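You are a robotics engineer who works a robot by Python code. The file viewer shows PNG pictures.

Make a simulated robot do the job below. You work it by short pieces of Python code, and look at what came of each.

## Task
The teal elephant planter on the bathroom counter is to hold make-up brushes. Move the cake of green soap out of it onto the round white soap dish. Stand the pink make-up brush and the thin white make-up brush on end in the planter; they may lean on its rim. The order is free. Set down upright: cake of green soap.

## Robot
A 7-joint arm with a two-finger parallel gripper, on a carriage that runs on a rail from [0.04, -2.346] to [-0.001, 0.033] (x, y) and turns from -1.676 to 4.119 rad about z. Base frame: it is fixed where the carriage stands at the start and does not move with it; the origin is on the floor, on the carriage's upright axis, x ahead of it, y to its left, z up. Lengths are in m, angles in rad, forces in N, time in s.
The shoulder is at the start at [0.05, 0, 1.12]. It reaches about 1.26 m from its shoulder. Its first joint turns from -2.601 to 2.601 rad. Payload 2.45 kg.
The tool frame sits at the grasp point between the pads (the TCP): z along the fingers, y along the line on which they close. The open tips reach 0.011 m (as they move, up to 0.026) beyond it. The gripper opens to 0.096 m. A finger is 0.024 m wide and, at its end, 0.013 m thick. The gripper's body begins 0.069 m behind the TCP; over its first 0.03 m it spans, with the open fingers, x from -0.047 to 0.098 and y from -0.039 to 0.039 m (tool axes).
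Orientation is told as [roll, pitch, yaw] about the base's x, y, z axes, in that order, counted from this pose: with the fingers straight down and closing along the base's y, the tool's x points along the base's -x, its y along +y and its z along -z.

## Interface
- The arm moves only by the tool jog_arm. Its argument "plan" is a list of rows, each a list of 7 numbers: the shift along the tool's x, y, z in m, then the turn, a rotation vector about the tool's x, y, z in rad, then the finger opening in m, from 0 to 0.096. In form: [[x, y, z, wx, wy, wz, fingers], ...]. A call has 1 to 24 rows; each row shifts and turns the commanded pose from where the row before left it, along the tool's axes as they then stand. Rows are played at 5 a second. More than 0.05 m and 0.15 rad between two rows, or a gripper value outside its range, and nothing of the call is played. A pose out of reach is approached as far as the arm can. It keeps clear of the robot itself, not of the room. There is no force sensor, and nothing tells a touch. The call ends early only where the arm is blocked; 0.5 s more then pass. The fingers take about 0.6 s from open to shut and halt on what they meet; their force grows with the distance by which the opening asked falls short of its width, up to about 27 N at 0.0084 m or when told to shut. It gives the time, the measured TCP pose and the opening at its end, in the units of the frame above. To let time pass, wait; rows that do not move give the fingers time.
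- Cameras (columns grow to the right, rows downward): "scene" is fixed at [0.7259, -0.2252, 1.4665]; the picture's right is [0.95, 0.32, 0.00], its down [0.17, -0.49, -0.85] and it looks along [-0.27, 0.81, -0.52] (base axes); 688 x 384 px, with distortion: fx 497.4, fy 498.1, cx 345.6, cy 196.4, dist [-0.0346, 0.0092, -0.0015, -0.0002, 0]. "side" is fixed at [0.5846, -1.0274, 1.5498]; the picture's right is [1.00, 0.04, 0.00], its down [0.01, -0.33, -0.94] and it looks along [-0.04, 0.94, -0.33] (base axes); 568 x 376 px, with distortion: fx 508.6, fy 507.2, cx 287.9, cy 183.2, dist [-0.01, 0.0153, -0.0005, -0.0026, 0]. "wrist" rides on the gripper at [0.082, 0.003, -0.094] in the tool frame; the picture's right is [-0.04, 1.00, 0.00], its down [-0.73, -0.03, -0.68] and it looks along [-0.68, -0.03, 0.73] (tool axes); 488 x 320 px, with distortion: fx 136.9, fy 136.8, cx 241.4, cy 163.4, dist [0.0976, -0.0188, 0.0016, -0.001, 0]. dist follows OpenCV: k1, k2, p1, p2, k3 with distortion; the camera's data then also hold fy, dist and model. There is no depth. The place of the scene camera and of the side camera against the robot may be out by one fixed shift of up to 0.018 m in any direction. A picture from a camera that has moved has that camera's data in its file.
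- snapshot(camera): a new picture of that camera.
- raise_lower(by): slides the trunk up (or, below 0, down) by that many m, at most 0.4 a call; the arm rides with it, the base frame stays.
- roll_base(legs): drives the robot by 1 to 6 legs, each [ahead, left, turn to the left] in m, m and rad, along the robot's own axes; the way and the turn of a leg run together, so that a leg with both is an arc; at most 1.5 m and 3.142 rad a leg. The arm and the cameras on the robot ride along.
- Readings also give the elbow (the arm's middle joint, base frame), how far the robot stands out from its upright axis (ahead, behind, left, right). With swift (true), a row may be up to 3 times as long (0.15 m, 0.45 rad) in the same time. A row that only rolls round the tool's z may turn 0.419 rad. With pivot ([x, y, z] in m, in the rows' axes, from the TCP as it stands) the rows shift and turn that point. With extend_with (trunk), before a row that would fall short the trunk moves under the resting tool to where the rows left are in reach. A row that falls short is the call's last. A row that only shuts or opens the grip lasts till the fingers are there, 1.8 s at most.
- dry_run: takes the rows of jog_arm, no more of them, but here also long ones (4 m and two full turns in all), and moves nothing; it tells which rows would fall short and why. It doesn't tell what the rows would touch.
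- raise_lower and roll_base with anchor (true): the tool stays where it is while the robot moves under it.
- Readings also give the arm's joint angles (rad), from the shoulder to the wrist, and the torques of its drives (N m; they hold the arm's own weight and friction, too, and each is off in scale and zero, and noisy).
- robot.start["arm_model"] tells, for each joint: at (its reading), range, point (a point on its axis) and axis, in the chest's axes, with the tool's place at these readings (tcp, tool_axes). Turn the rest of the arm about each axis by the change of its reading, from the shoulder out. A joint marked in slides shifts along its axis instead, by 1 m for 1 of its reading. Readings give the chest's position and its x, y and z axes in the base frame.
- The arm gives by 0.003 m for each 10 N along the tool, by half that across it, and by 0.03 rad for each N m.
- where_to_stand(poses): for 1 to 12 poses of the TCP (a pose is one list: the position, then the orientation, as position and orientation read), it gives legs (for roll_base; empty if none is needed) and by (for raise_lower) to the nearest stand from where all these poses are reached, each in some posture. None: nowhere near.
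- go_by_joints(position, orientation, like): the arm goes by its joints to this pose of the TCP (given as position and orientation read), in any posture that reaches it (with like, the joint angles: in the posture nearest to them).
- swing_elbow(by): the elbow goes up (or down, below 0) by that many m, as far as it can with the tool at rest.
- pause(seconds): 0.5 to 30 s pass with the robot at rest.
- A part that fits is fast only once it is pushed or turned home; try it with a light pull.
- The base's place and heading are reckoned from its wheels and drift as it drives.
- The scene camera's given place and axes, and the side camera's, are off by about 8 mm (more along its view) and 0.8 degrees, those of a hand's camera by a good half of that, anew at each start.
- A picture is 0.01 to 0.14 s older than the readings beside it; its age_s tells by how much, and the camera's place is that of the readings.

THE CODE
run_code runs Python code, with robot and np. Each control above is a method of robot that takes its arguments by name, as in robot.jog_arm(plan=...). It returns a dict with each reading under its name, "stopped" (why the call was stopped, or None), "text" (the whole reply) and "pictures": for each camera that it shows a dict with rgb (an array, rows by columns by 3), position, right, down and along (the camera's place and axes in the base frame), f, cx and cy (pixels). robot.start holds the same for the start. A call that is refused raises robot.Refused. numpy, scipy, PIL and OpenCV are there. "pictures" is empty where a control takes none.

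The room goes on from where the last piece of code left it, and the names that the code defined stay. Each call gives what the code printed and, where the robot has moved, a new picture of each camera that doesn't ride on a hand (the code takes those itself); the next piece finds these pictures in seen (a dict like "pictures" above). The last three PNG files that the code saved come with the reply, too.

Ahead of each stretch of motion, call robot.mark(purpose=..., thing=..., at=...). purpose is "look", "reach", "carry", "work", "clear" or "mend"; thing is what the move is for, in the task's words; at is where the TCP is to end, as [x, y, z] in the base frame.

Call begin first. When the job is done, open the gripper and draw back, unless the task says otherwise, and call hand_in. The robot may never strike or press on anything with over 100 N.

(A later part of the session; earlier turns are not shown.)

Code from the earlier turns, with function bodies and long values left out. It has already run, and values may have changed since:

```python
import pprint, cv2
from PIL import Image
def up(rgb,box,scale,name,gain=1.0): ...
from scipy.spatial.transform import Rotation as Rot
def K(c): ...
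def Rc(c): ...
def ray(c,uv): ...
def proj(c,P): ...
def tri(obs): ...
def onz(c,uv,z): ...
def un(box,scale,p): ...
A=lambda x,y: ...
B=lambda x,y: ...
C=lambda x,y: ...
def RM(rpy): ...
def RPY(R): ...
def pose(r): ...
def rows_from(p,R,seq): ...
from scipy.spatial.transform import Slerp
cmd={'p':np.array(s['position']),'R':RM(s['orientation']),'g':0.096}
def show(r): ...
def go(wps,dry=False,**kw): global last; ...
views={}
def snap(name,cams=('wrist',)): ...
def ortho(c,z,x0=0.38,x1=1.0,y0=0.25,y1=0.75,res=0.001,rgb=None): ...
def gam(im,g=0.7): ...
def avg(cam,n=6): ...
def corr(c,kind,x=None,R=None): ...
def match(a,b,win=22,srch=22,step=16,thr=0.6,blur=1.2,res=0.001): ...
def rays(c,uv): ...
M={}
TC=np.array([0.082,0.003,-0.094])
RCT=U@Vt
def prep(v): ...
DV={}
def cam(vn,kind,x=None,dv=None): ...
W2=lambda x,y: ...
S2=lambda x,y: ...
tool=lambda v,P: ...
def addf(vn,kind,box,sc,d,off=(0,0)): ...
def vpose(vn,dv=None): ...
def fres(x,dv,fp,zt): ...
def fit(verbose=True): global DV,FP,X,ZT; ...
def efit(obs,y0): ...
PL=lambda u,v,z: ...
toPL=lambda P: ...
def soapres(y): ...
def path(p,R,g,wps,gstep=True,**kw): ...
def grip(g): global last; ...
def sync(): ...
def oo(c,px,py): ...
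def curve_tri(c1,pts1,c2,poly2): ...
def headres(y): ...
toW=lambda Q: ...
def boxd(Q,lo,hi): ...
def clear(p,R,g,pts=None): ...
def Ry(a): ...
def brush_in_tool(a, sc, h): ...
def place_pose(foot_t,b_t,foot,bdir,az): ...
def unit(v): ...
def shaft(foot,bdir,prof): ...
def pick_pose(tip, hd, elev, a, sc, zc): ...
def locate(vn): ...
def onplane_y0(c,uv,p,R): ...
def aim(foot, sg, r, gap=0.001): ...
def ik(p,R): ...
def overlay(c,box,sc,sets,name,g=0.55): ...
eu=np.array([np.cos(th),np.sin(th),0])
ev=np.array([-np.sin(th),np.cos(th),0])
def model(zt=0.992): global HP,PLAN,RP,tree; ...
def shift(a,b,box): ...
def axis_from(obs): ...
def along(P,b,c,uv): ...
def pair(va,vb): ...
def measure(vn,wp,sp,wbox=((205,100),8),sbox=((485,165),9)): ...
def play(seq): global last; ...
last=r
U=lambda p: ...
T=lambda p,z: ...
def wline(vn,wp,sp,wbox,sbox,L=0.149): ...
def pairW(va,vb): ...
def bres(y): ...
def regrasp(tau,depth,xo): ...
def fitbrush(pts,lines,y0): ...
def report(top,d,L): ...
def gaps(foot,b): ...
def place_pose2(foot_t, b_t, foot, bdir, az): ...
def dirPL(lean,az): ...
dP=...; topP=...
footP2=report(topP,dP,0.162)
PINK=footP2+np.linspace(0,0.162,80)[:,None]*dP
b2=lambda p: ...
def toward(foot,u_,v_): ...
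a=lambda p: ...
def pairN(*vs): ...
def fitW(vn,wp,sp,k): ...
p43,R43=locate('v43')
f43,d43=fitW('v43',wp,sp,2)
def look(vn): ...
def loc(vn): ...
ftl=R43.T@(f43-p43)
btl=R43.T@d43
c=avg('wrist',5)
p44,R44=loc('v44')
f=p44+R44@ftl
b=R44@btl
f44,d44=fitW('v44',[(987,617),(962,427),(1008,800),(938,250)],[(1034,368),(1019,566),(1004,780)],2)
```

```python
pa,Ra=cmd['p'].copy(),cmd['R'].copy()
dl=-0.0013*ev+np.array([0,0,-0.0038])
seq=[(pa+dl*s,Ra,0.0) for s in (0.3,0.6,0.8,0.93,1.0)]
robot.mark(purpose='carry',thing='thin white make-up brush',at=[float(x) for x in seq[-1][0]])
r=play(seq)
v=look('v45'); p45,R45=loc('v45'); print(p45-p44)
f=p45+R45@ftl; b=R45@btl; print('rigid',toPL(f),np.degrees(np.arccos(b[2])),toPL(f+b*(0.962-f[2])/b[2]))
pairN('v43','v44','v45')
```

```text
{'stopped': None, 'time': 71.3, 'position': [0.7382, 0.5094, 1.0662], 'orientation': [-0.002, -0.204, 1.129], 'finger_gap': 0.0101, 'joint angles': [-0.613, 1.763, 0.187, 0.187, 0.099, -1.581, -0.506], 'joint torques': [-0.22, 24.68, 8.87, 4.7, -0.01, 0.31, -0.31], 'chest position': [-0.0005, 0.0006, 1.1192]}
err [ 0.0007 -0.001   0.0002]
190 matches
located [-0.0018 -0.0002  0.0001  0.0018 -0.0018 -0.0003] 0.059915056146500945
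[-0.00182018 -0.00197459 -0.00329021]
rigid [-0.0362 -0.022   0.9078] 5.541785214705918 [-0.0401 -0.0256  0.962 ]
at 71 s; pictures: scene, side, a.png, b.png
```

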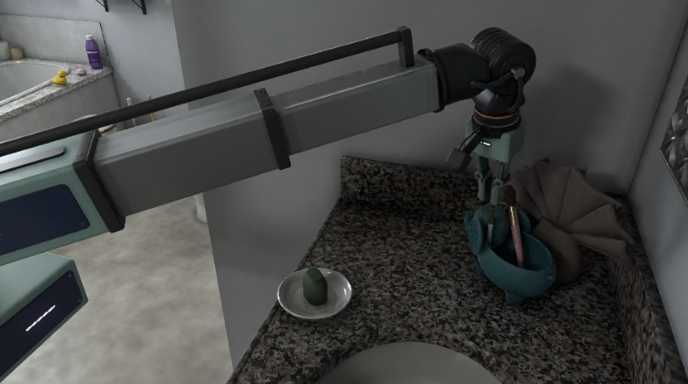

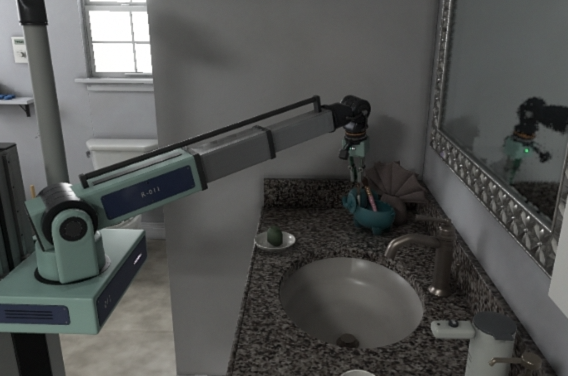

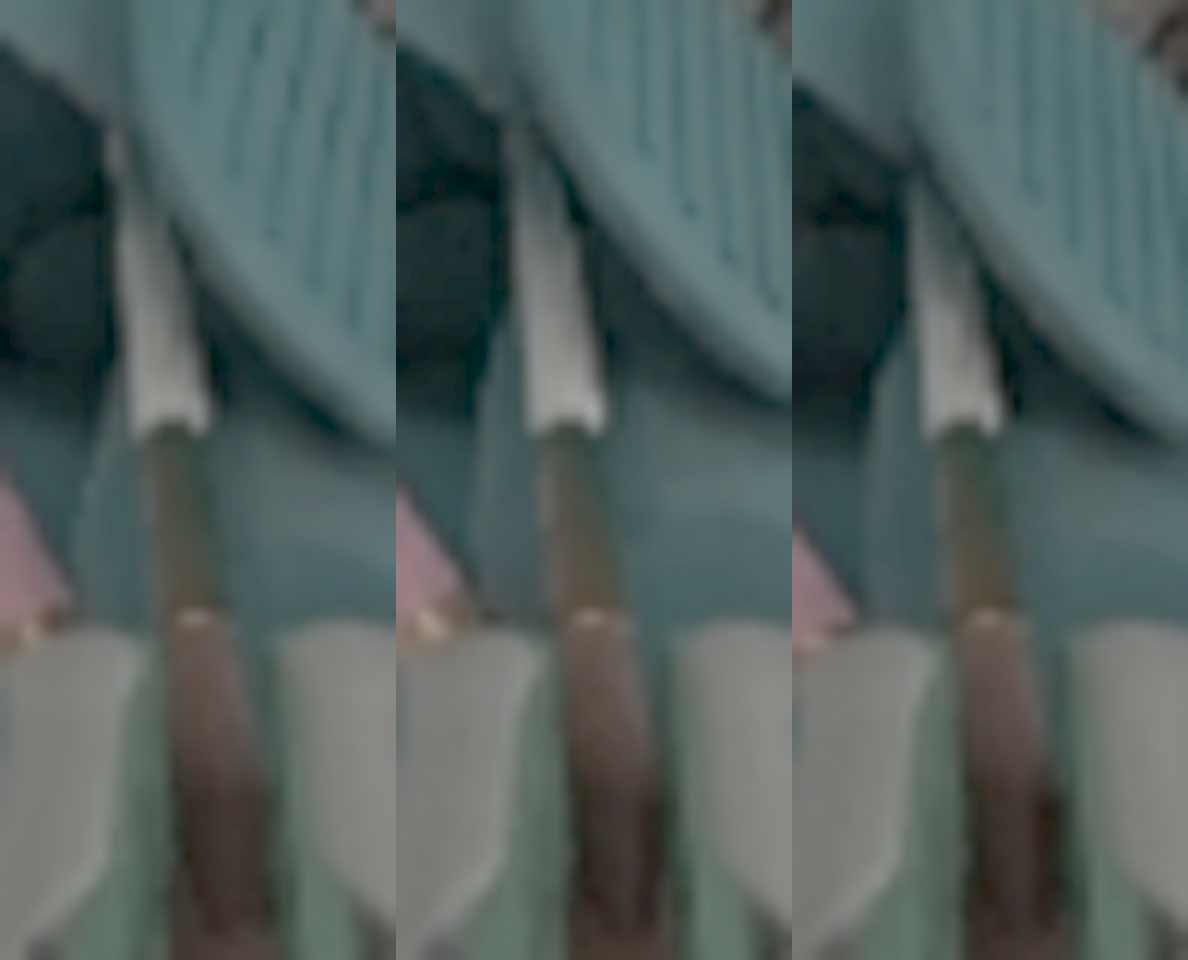

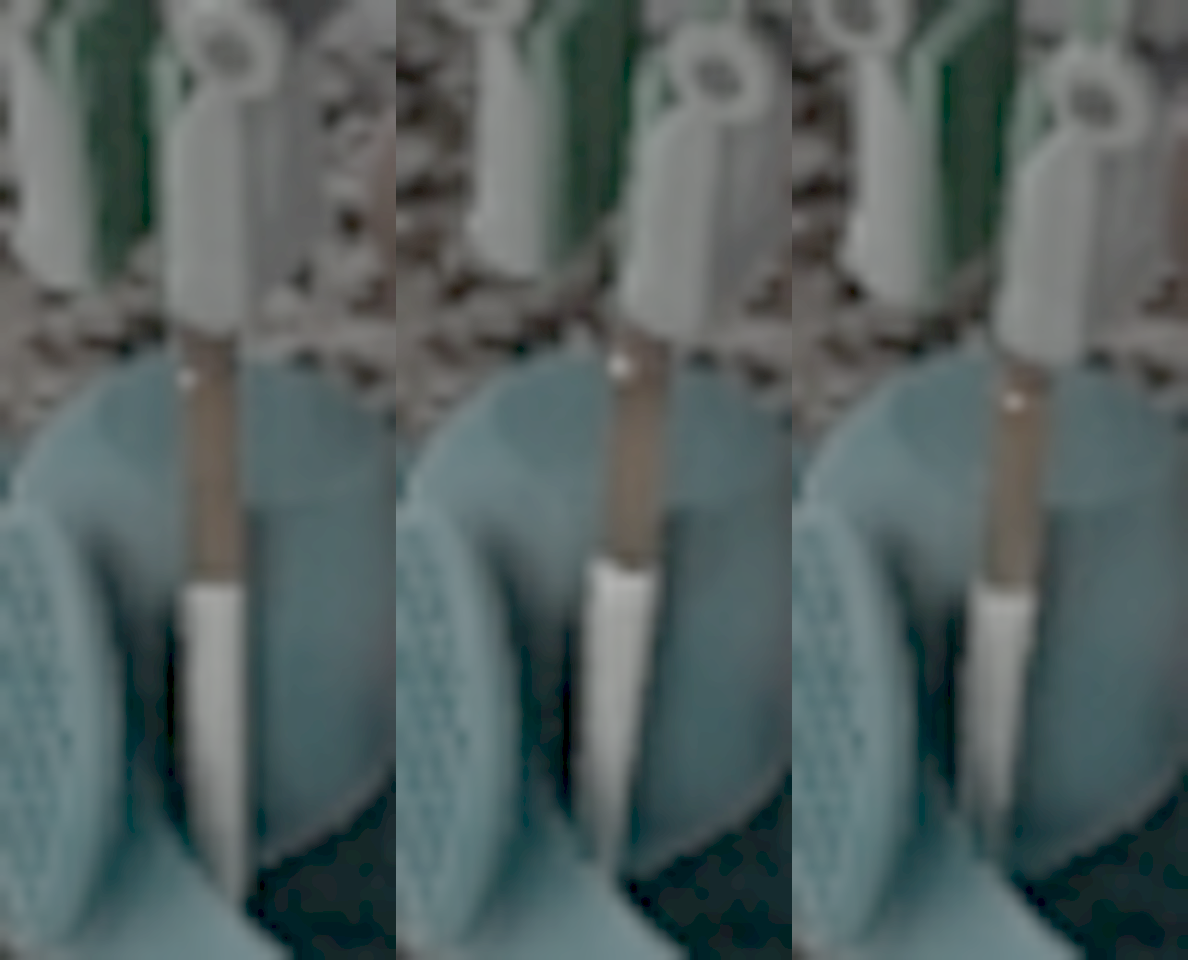

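```python
robot.mark(purpose='clear',thing='thin white make-up brush',at=[float(x) for x in cmd['p']])
r=grip(0.0137)
v=look('v46'); p46,R46=loc('v46'); print(p46-p45)
pairN('v44','v45','v46')
```

```text
{'stopped': None, 'time': 72.1, 'position': [0.7374, 0.5097, 1.0637], 'orientation': [0.003, -0.201, 1.129], 'finger_gap': 0.014, 'joint angles': [-0.613, 1.759, 0.187, 0.187, 0.101, -1.587, -0.506], 'joint torques': [-0.72, 28.83, 9.03, 6.58, 0.14, 0.18, -0.39], 'chest position': [-0.0002, 0.0007, 1.1192]}
189 matches
located [-0.0011 -0.0001  0.0006  0.0013 -0.001  -0.0007] 0.051997974737787445
[-6.05014739e-06  3.71198697e-05 -2.15465589e-03]
at 72 s; pictures: scene, side, a.png, b.png
```

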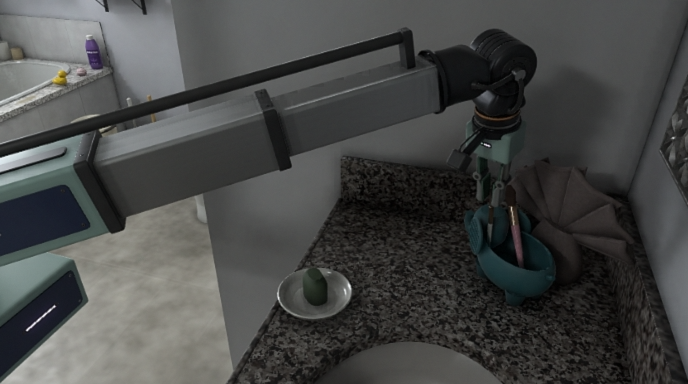

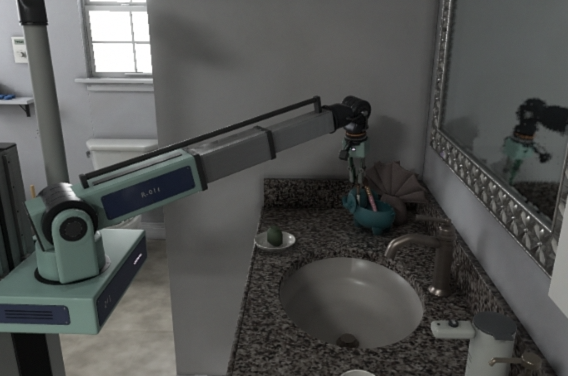

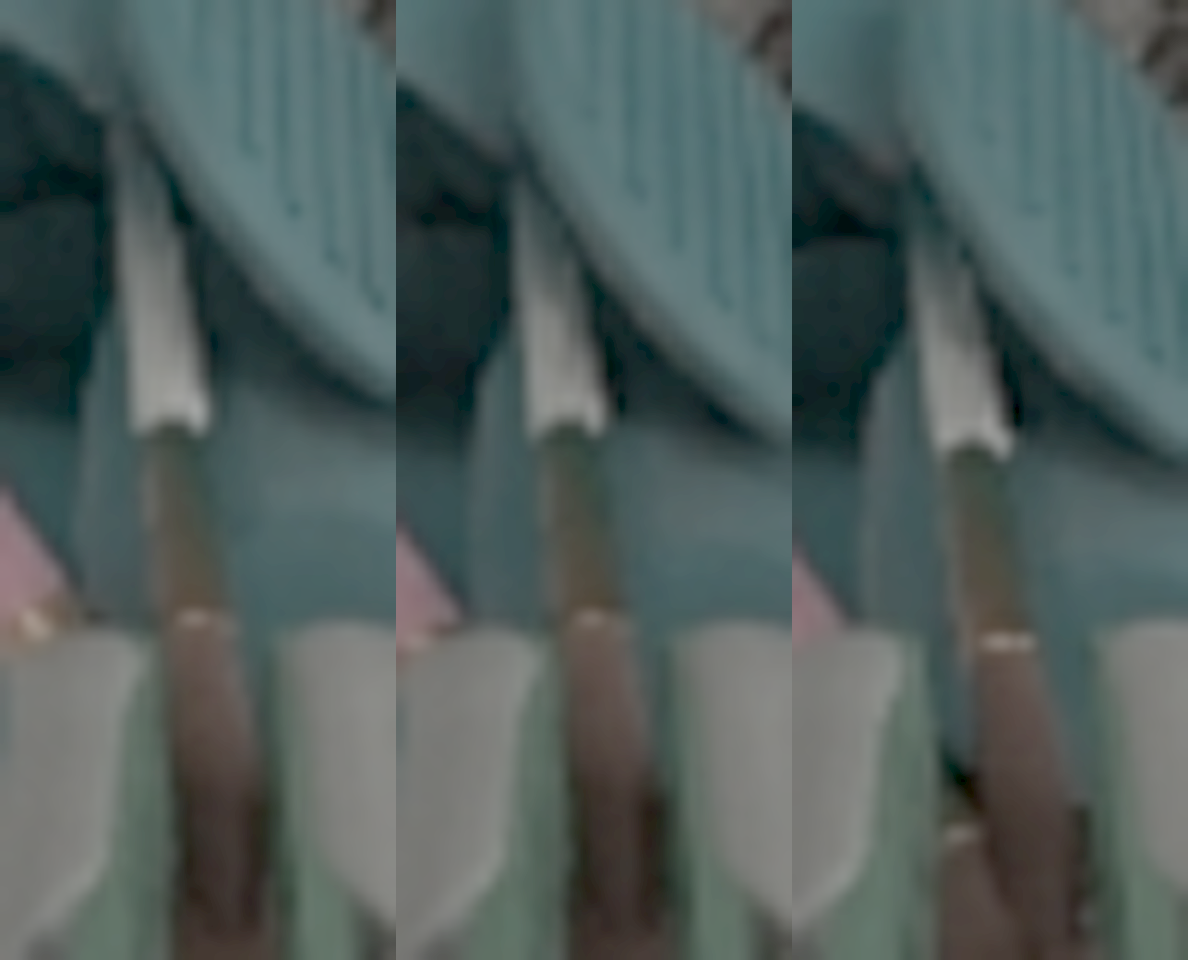

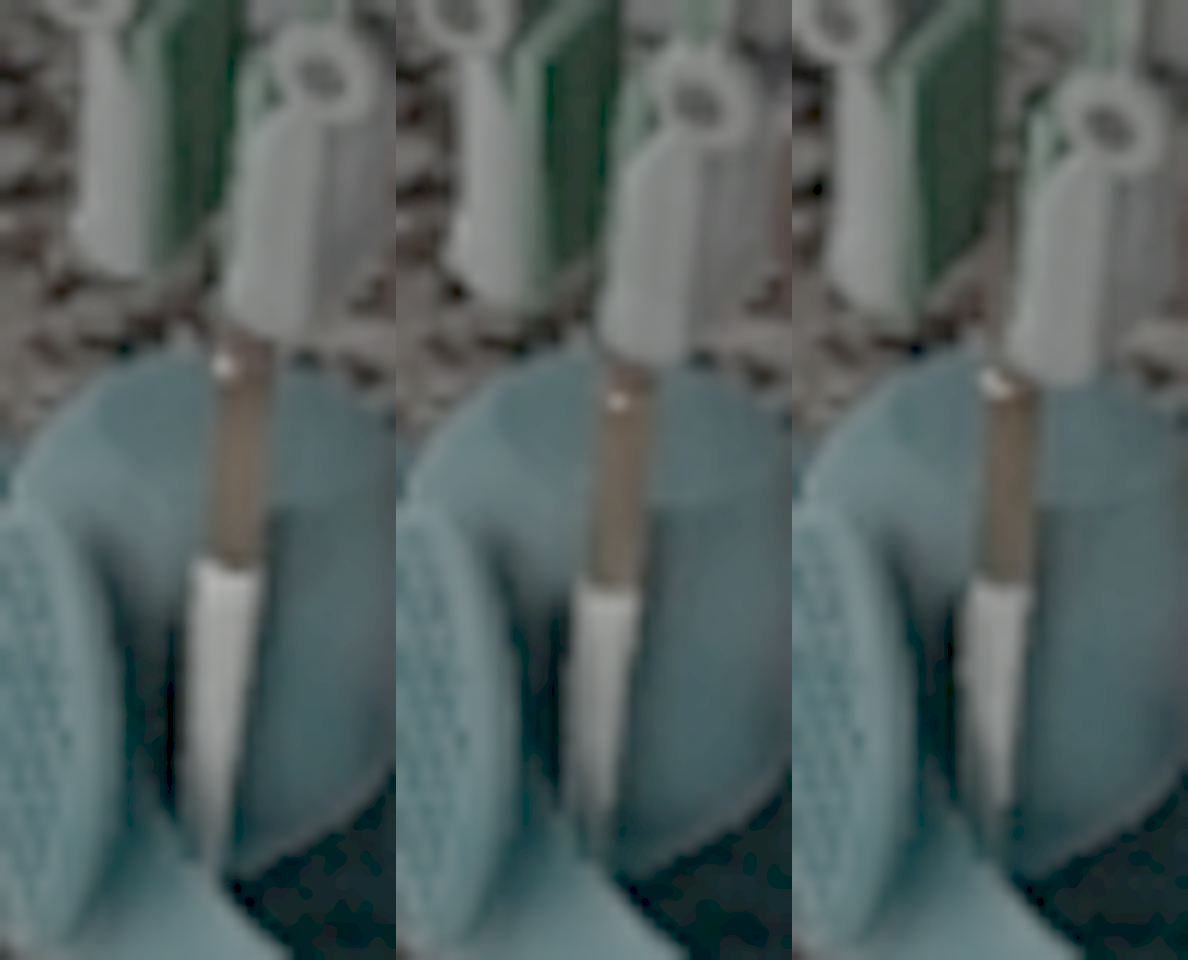

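```python
f45,d45=fitW('v45',[(591,617),(566,427),(612,800),(544,260)],[(623,398),(609,590),(597,780)],1)
f46,d46=fitW('v46',[(1007,641),(972,447),(1031,800),(946,280)],[(1010,392),(1001,588),(992,780)],2)
bN=aim(f46,-1,0.0031,0.0)
top0=f46+0.135*d46; top1=f46+0.135*bN
print('head travel',toPL(top1)-toPL(top0),'tool',(cmd['R'].T@(top1-top0)).round(4))
yy=cmd['R'][:,1]; print('tool y dir',np.degrees(np.arctan2(yy@ev,yy@eu)),yy)
```

```text
[-0.2  0.2 -0.4  0.3 -0.2  0.3 -0.1  0.4 -0.  -0.1  0.1]
top [-0.0463 -0.0329  1.0556] foot [-0.0372 -0.0192  0.9075] lean 6.3 dir -123.0
   head 0.0046 at s 0.051
   rim 0.0069 at s 0.055
   ear 0.0149 at s 0.087
   at rim [-0.0406 -0.0243  0.962 ]
[-0.2  0.1 -0.3  0.4 -0.2  0.2  0.   0.7  0.  -0.4  0.3]
top [-0.0496 -0.0318  1.0543] foot [-0.0381 -0.0179  0.9064] lean 6.9 dir -130.0
   head 0.0026 at s 0.053
   rim 0.0067 at s 0.057
   ear 0.015 at s 0.09
   at rim [-0.0424 -0.0231  0.962 ]
notch [-0.0442 -0.026 ] lean 10.5 dir -127.0
head travel [-0.0045 -0.0071 -0.0013] tool [0.005  0.0068 0.0003]
tool y dir -158.01312386848295 [-9.03167426e-01  4.29287555e-01 -8.91490331e-04]
at 72 s; pictures: none, as the robot has not moved
```

```python
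pa,Ra=cmd['p'].copy(),cmd['R'].copy()
xh=unit(Ra[:,0]*[1,1,0]); yh=unit(Ra[:,1]*[1,1,0])
dl=0.0072*yh+0.0022*xh
seq=[(pa+dl*i/12,Ra,0.0137) for i in range(1,13)]
robot.mark(purpose='clear',thing='thin white make-up brush',at=[float(x) for x in seq[-1][0]])
r=play(seq)
v=look('v47'); p47,R47=loc('v47'); print(Ra.T@(p47-p46))
pairN('v45','v46','v47')
```

```text
{'stopped': None, 'time': 74.6, 'position': [0.7299, 0.5109, 1.0644], 'orientation': [0.003, -0.201, 1.129], 'finger_gap': 0.014, 'joint angles': [-0.618, 1.763, 0.183, 0.183, 0.101, -1.588, -0.501], 'joint torques': [-0.48, 27.97, 9.5, 6.07, 0.12, 0.36, -0.39], 'chest position': [-0.0003, 0.0007, 1.1192]}
err [-0.0002 -0.0006 -0.0016]
193 matches
located [-0.0003 -0.0007  0.0005  0.0008 -0.0013 -0.0015] 0.05262602632120661
[ 0.001739    0.00631404 -0.00147566]
at 75 s; pictures: scene, side, a.png, b.png
```

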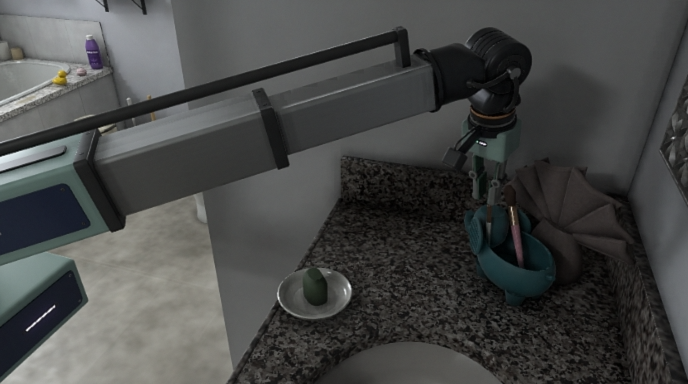

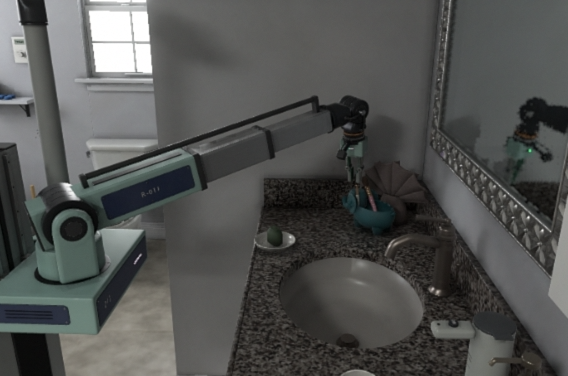

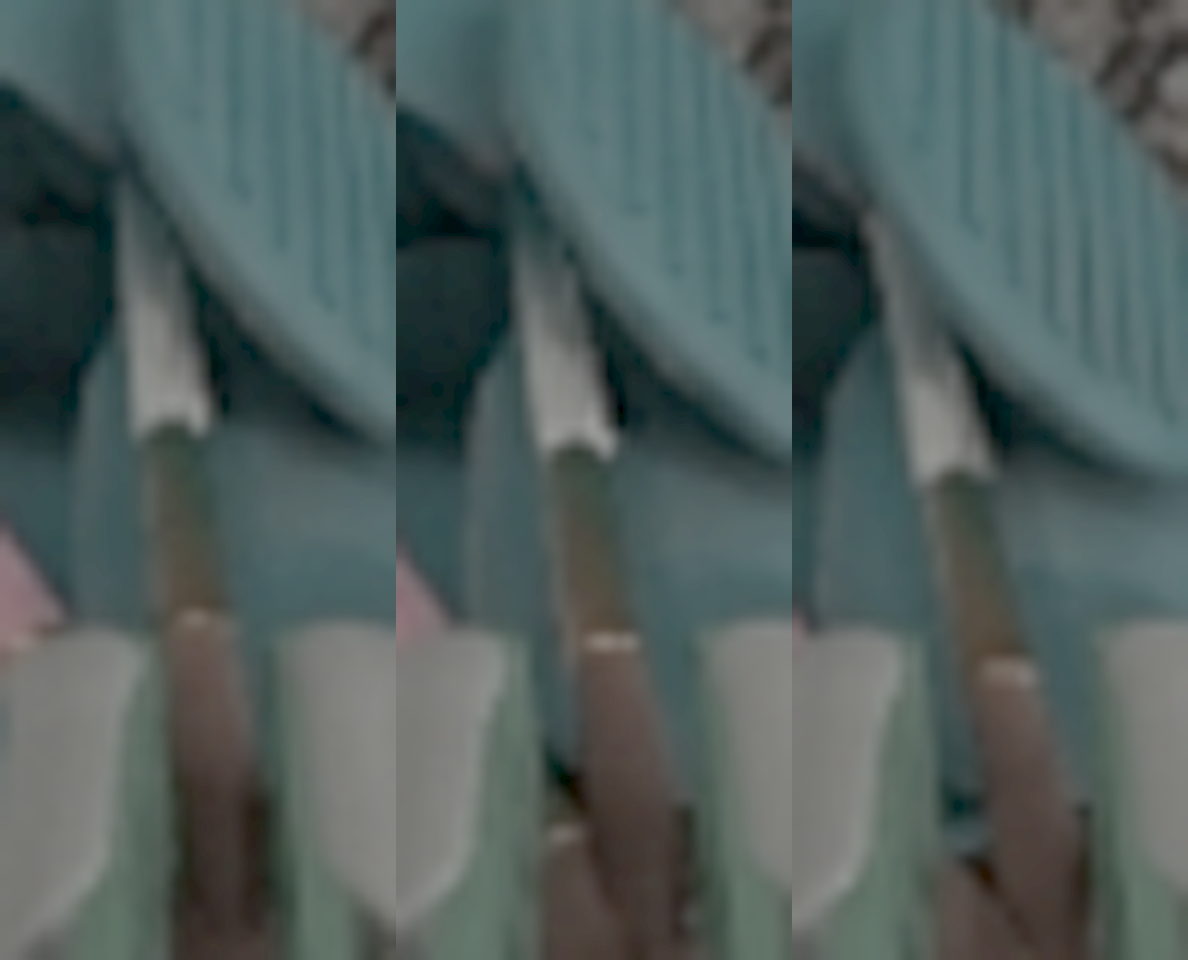

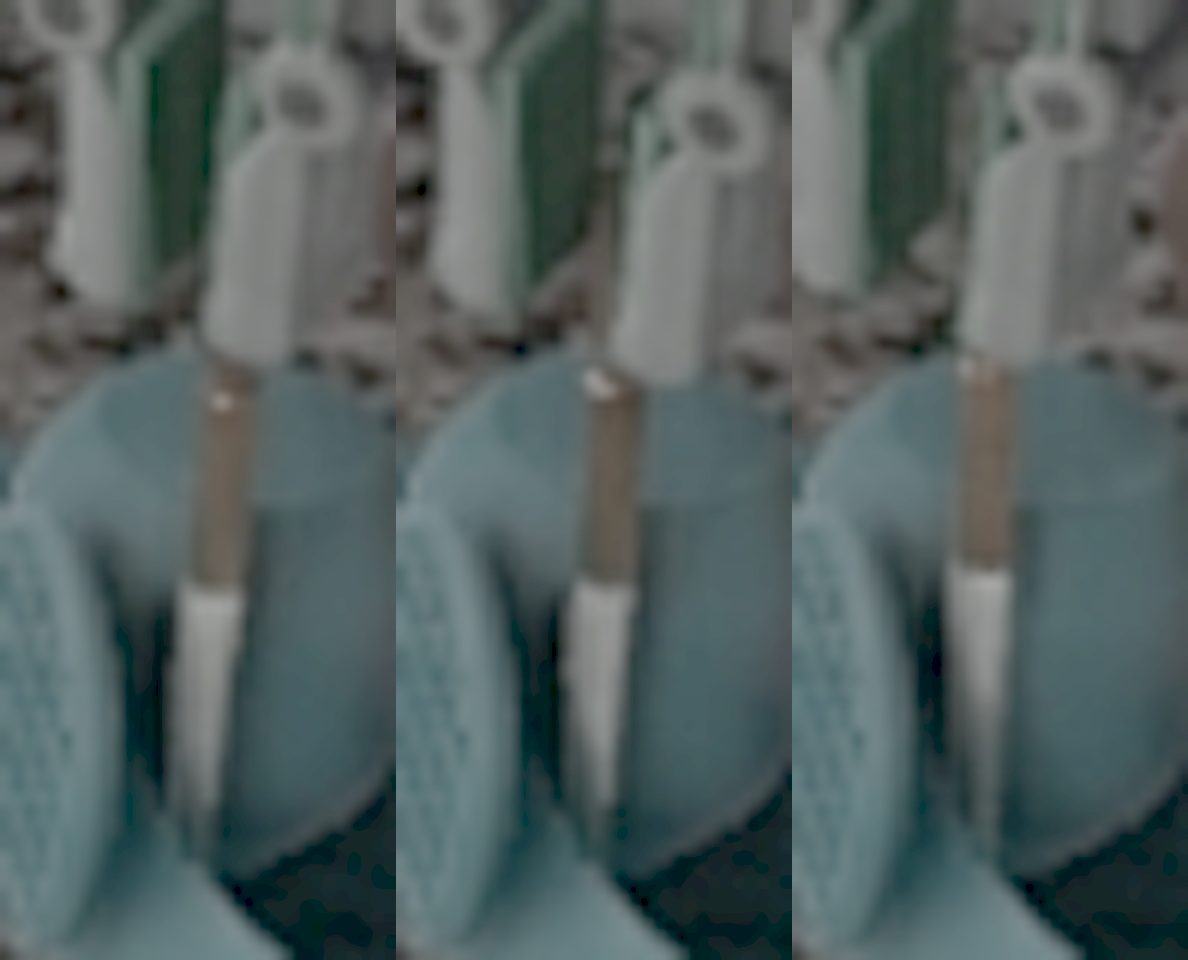

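```python
f47,d47=fitW('v47',[(1007,673),(953,477),(1031,800),(915,300)],[(989,372),(981,573),(982,760)],2)
print(R47.T@(f47+0.135*d47-p47),R46.T@(f46+0.135*d46-p46))
bN=aim(f47,-1,0.0031,0.0)
top0=f47+0.135*d47; top1=f47+0.135*bN
print('head travel',toPL(top1)-toPL(top0),'tool',(cmd['R'].T@(top1-top0)).round(4))
```

```text
[-0.4  0.1 -0.3  0.2  0.1  0.2  0.2  0.4  0.1 -0.2  0.3]
top [-0.0591 -0.0287  1.0531] foot [-0.0374 -0.0187  0.906 ] lean 9.2 dir -155.0
   head 0.0004 at s 0.051
   rim 0.005 at s 0.057
   ear 0.0145 at s 0.09
   at rim [-0.0457 -0.0226  0.962 ]
[-0.01296178  0.00212614  0.02960552] [-0.00586411  0.00155551  0.02592399]
notch [-0.0443 -0.026 ] lean 10.3 dir -133.0
head travel [ 0.0031 -0.0084 -0.0004] tool [ 0.0089  0.0003 -0.0014]
at 75 s; pictures: none, as the robot has not moved
```

```python
pa,Ra=cmd['p'].copy(),cmd['R'].copy()
dl=0.0030*yh-0.0015*xh
seq=[(pa+dl*i/6,Ra,0.0137) for i in range(1,7)]
robot.mark(purpose='clear',thing='thin white make-up brush',at=[float(x) for x in seq[-1][0]])
r=play(seq)
v=look('v48'); p48,R48=loc('v48'); print(Ra.T@(p48-p47))
pairN('v46','v47','v48')
```

```text
{'stopped': None, 'time': 76.2, 'position': [0.727, 0.5132, 1.0645], 'orientation': [0.003, -0.201, 1.129], 'finger_gap': 0.014, 'joint angles': [-0.623, 1.761, 0.183, 0.183, 0.099, -1.587, -0.496], 'joint torques': [-0.83, 28.55, 9.14, 6.12, 0.15, 0.3, -0.29], 'chest position': [-0.0003, 0.0007, 1.1192]}
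err [-0.001  -0.0009 -0.0015]
191 matches
located [-0.0006 -0.0004  0.      0.0007 -0.0015 -0.0007] 0.05092643331276747
[-0.00026576  0.00441693  0.00077756]
at 76 s; pictures: scene, side, a.png, b.png
```

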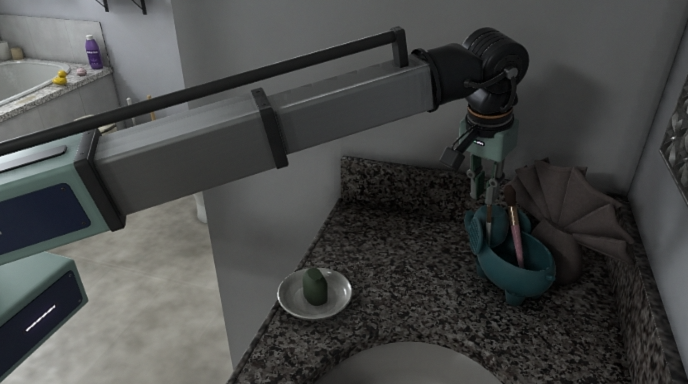

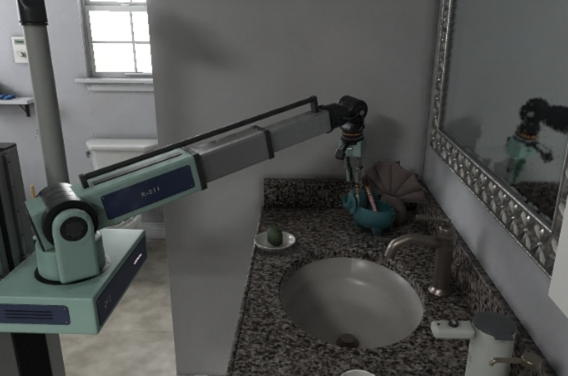

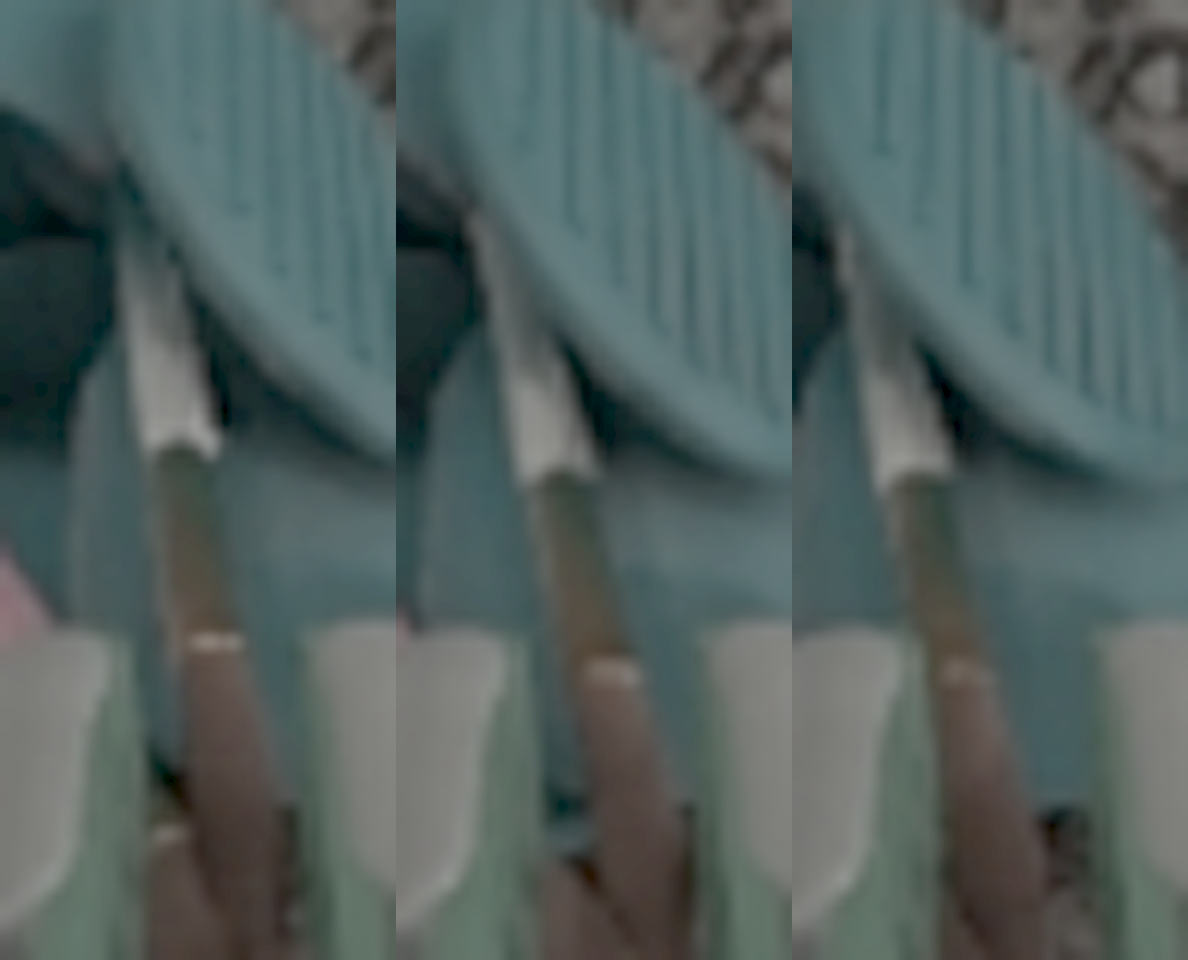

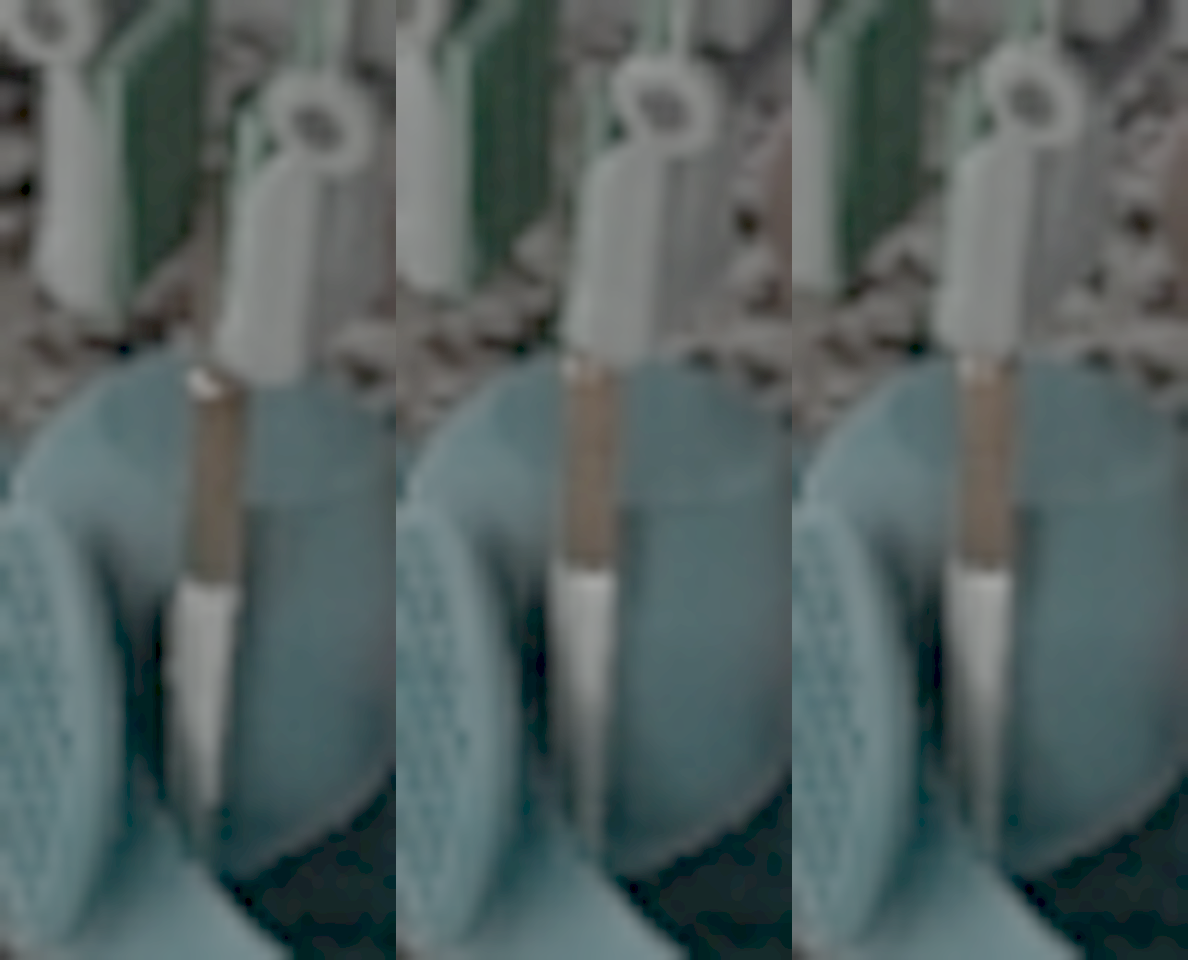

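```python
print(toPL(topP),toPL(footP2),dP)
hP=unit(dP*[1,1,0]); print('lean az',np.degrees(np.arctan2(hP[1],hP[0])))
xg=-hP; zg=np.array([0,0,-1.]); Rg=np.c_[xg,np.cross(zg,xg),zg]
cP=footP2+0.142*dP; pg=cP+np.array([0,0,0.0135])
print('grip',pg,toPL(cP),RPY(Rg),ik(pg,Rg))
fW,dW=f47-0.002*ev,d47
WH=fW+np.linspace(0,0.149,50)[:,None]*dW
print('clear planter',clear(pg,Rg,0.032),'white',clear(pg,Rg,0.032,WH))
Image.fromarray(gam(cv2.resize(views['v48']['wrist']['rgb'][60:220,140:320],None,fx=6,fy=6,interpolation=cv2.INTER_CUBIC),0.5)).save('a.png')
Image.fromarray(gam(cv2.resize(views['v48']['scene']['rgb'][150:310,450:600],None,fx=6,fy=6,interpolation=cv2.INTER_CUBIC),0.5)).save('b.png')
```

```text
[-0.083   0.0367  1.0303] [0.0178 0.0117 0.906 ] [-0.30753153  0.56281335  0.76724539]
lean az 118.65300097982752
grip [0.77195378 0.57988834 1.02842979] [-0.0705  0.0336  1.0149] [0.         0.         2.07088553] (array([0.772, 0.58 , 1.245]), np.float64(98.0))
clear planter (np.float64(0.0079), np.float64(0.1034)) white (np.float64(0.0249), np.float64(0.0485))
at 76 s; pictures: a.png, b.png
```

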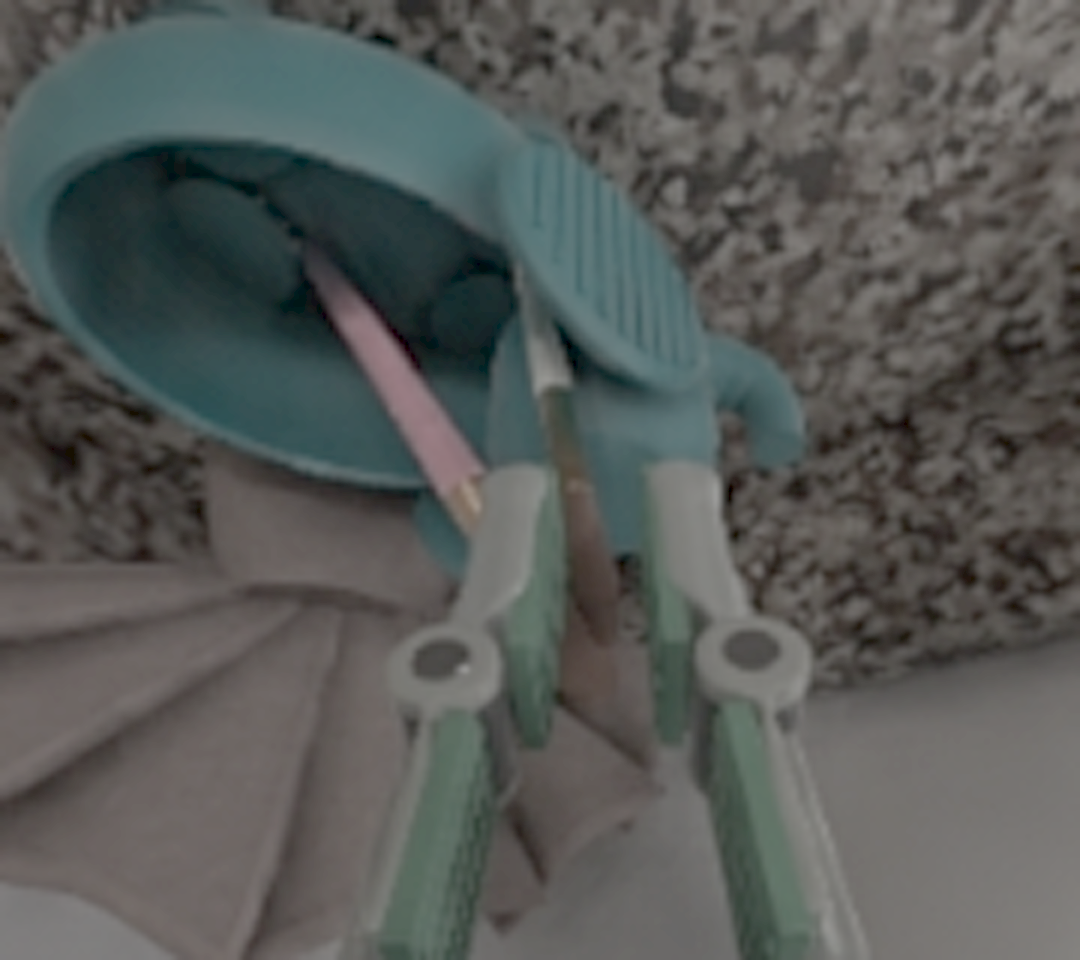

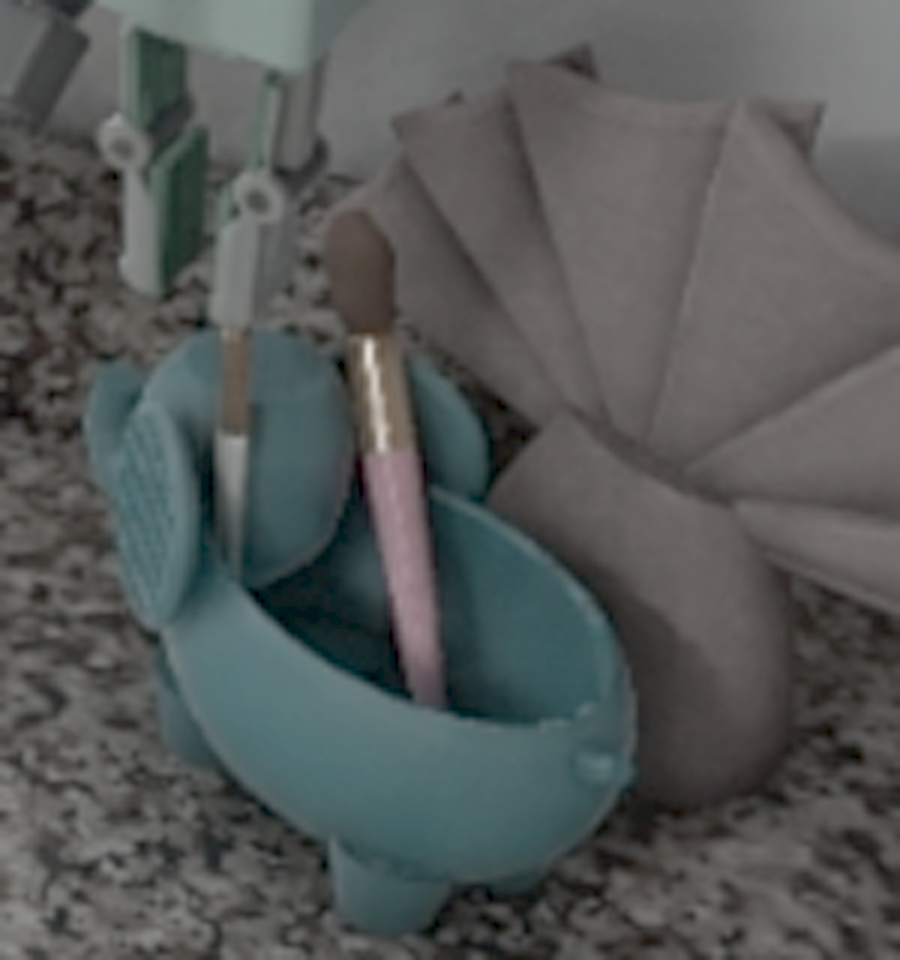

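```python
pa,Ra=cmd['p'].copy(),cmd['R'].copy()
Rmid=Slerp([0,1],Rot.from_matrix([Ra,Rg]))(0.55).as_matrix()
wps=[(pa+np.array([0,0,0.024])+0.001*yh,Ra,0.033),(np.array([0.748,0.548,1.100]),Rmid,0.033),(pg+np.array([0,0.001,0.040]),Rg,0.033)]
seq=[(pa,Ra,0.033)]+path(pa,Ra,0.033,wps,vmax=0.02,wmax=0.11)
print(len(seq)); print([(float(clear(p,R,g,WH)[0]),float(clear(p,R,g,PINK)[0])) for p,R,g in seq])
print(robot.dry_run(plan=rows_from(pa,Ra,seq))['text'])
```

```text
13
[(0.0145, 0.0672), (0.0149, 0.0718), (0.0197, 0.0787), (0.0223, 0.0772), (0.0228, 0.0722), (0.0213, 0.0655), (0.0197, 0.0587), (0.021, 0.053), (0.0214, 0.0468), (0.0196, 0.0378), (0.0228, 0.0276), (0.0295, 0.0216), (0.0332, 0.0198)]
every row is in reach
at 76 s; pictures: scene, side
```

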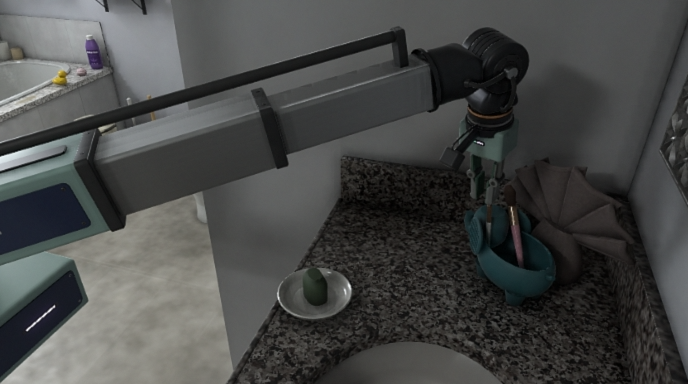

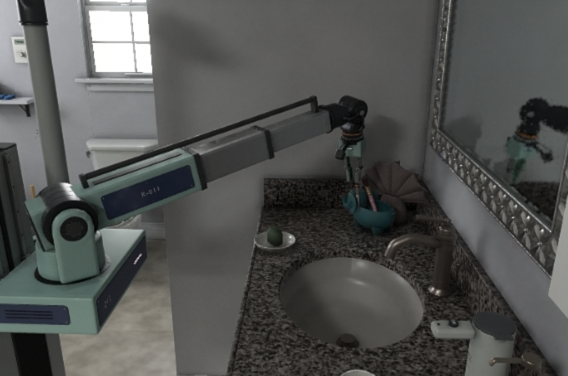

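```python
robot.mark(purpose='clear',thing='thin white make-up brush',at=[float(x) for x in seq[3][0]])
robot.mark(purpose='mend',thing='pink make-up brush',at=[float(x) for x in seq[-1][0]])
r=play(seq)
v=look('v49'); p49,R49=loc('v49'); print(p49,p49-cmd['p'])
Image.fromarray(gam(cv2.resize(v['wrist']['rgb'][50:220,160:320],None,fx=6,fy=6,interpolation=cv2.INTER_CUBIC),0.5)).save('a.png')
Image.fromarray(gam(cv2.resize(v['scene']['rgb'][150:310,450:600],None,fx=6,fy=6,interpolation=cv2.INTER_CUBIC),0.5)).save('b.png')
```

```text
{'stopped': None, 'time': 79.8, 'position': [0.7718, 0.5801, 1.0674], 'orientation': [-0.001, 0.0, 2.074], 'finger_gap': 0.0329, 'joint angles': [-0.677, 1.747, 0.239, 0.241, 0.0, -1.747, -1.396], 'joint torques': [-1.31, 30.96, 8.58, 5.87, -0.11, 0.16, -0.33], 'chest position': [-0.0004, 0.0007, 1.1192]}
err [-0.0002 -0.0008 -0.001 ]
184 matches
located [-0.0012  0.0002  0.0023  0.0026 -0.0038 -0.0006] 0.07717570604945934
[0.77058501 0.58012967 1.06995037] [-0.00136877 -0.00075868  0.00152058]
at 80 s; pictures: scene, side, a.png, b.png
```

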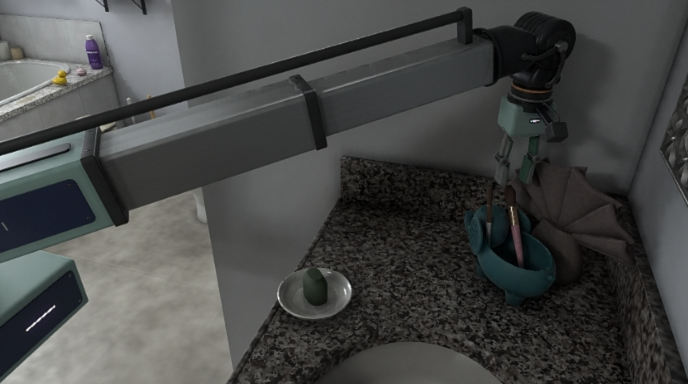

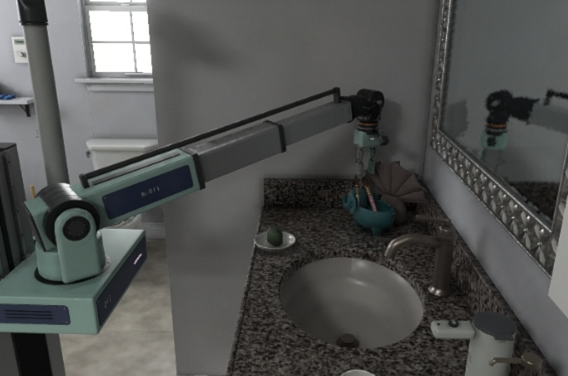

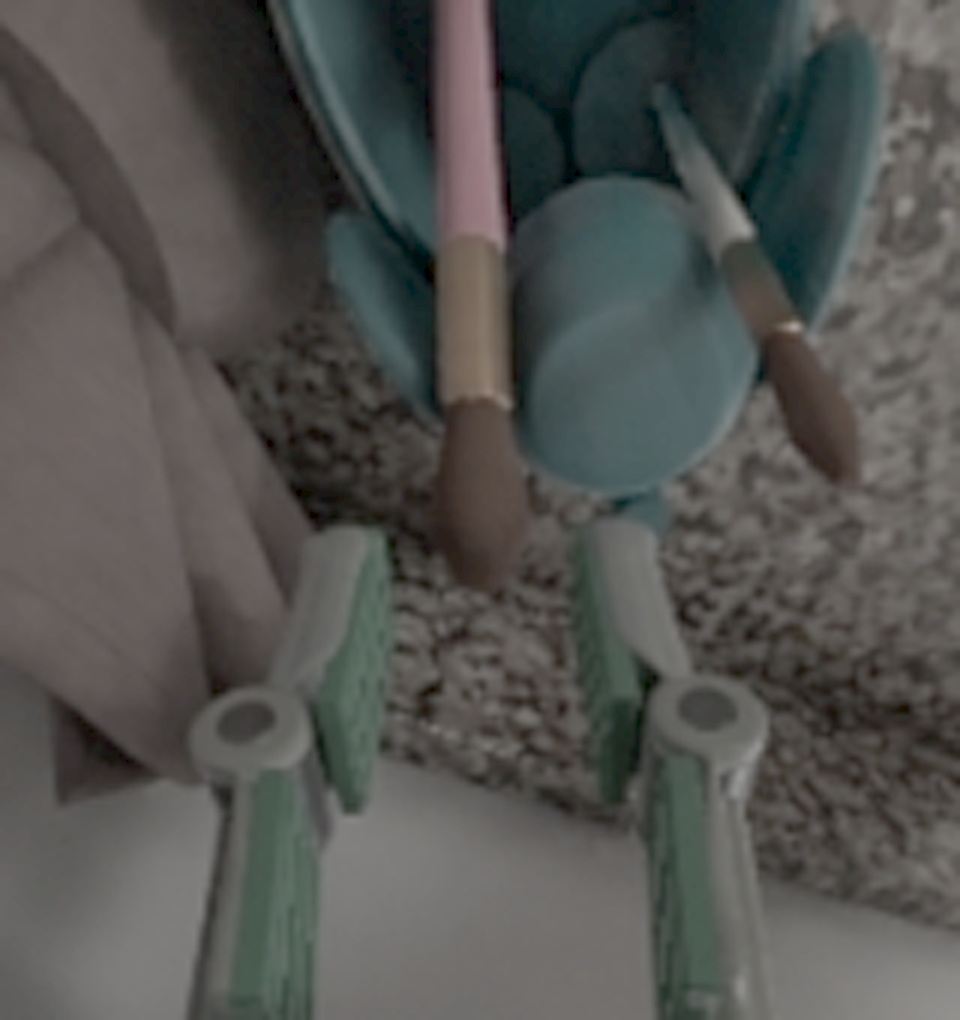

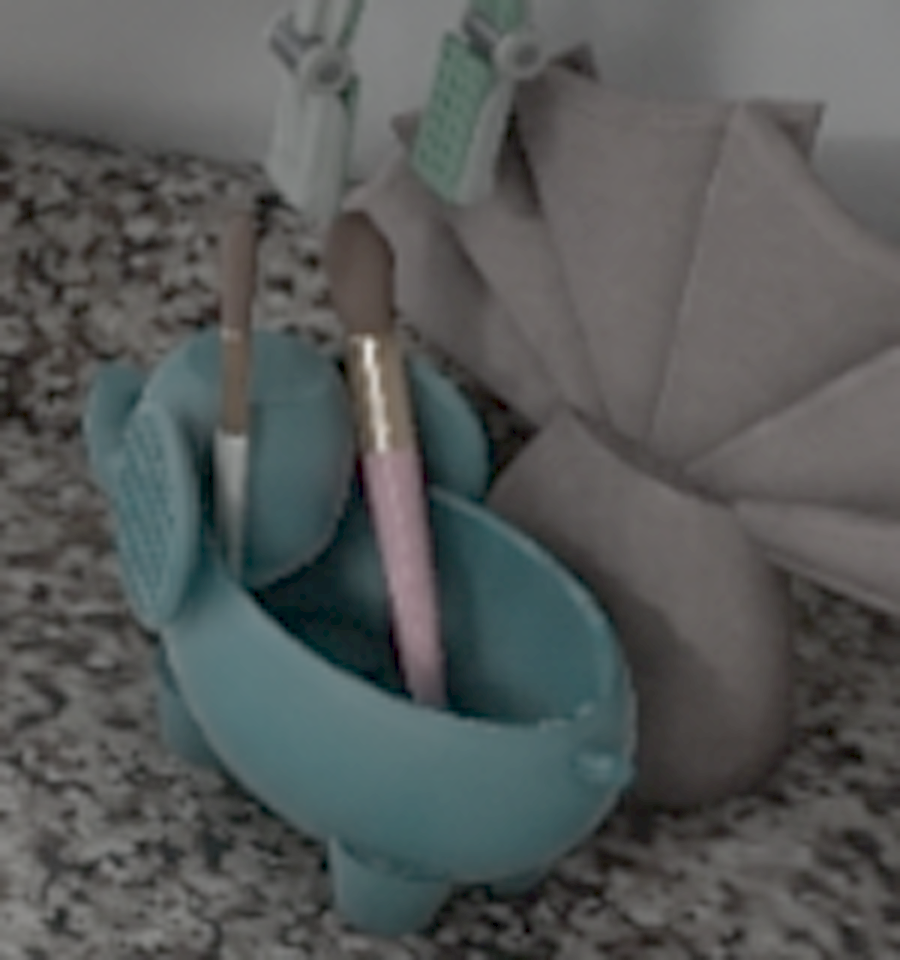

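```python
cw,cs=cam('v49','wrist'),cam('v49','scene'); cw8=cam('v48','wrist')
A=lambda p:(cw,un((160,50),6,p)); B=lambda p:(cs,un((450,150),6,p)); C8=lambda p:(cw8,un((140,60),6,p))
t,d=fitbrush([(0.149,A((660,88)),1),(0.0676,A((738,246)),.5),(0.0355,A((785,330)),.5),(0,A((845,484)),1),(0.0355,B((237,333)),.5),(0.0676,B((233,436)),.5),(0,B((241,212)),1),(0.0676,C8((552,388)),.7),(0.0355,C8((577,487)),.7)],[],np.r_[f47+0.149*d47,0.2,2.8])
fW=report(t,d,0.149); dW=d; print('at rim',toPL(fW+d*(0.962-fW[2])/d[2])); WH=fW+np.linspace(0,0.149,50)[:,None]*dW
for nm,a,b in (('f0',(472,240),(391,452)),('f1',(476,403),(373,338)),('tip',(484,588),(351,210))):
    q=tri([A(a),B(b)]); q=q[0] if isinstance(q,tuple) else q; print(nm,toPL(q),(q-footP2)@dP,(R49.T@(q-p49)).round(4))
for s in (0.142,0.162,0.09,0.12): print(s,(proj(cw,footP2+s*dP)[0]-[160,50]+0.5)*6)
for yy in (-0.01645,0.01645): print((proj(cw,p49+R49@np.array([0.012,yy,0.024]))[0]-[160,50]+0.5)*6,(proj(cw,p49+R49@np.array([-0.012,yy,0.024]))[0]-[160,50]+0.5)*6)
```

```text
[ 0.3 -0.7  0.2 -0.3 -0.6  2.   0.7 -2.7 -0.6  0.1 -0.4  0.3 -0.4  0.6
 -0.2  0.1 -0.6  1.4]
top [-0.06   -0.0272  1.0544] foot [-0.0334 -0.0246  0.9078] lean 10.3 dir -174.0
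   head 0.0034 at s 0.059
   rim 0.0043 at s 0.055
   ear 0.0136 at s 0.089
at rim [-0.0432 -0.0256  0.962 ]
f0 [-0.0357  0.0245  0.9758] 0.0889062026294971 [ 0.0369 -0.0001  0.0941]
f1 [-0.0579  0.0303  1.0007] 0.12267002992907308 [ 0.014  -0.0005  0.0692]
tip [-0.0826  0.036   1.0296] 0.16112574091219858 [-0.0114 -0.0004  0.0404]
0.142 [477.61323196 495.08456394]
0.162 [479.76352098 589.75779512]
0.09 [471.96715917 254.63886895]
0.12 [475.23781491 392.64940972]
[382.07496936 533.96506376] [398.24745876 641.71674138]
[575.07043656 527.40649653] [570.64803583 636.19790483]
at 80 s; pictures: none, as the robot has not moved
```

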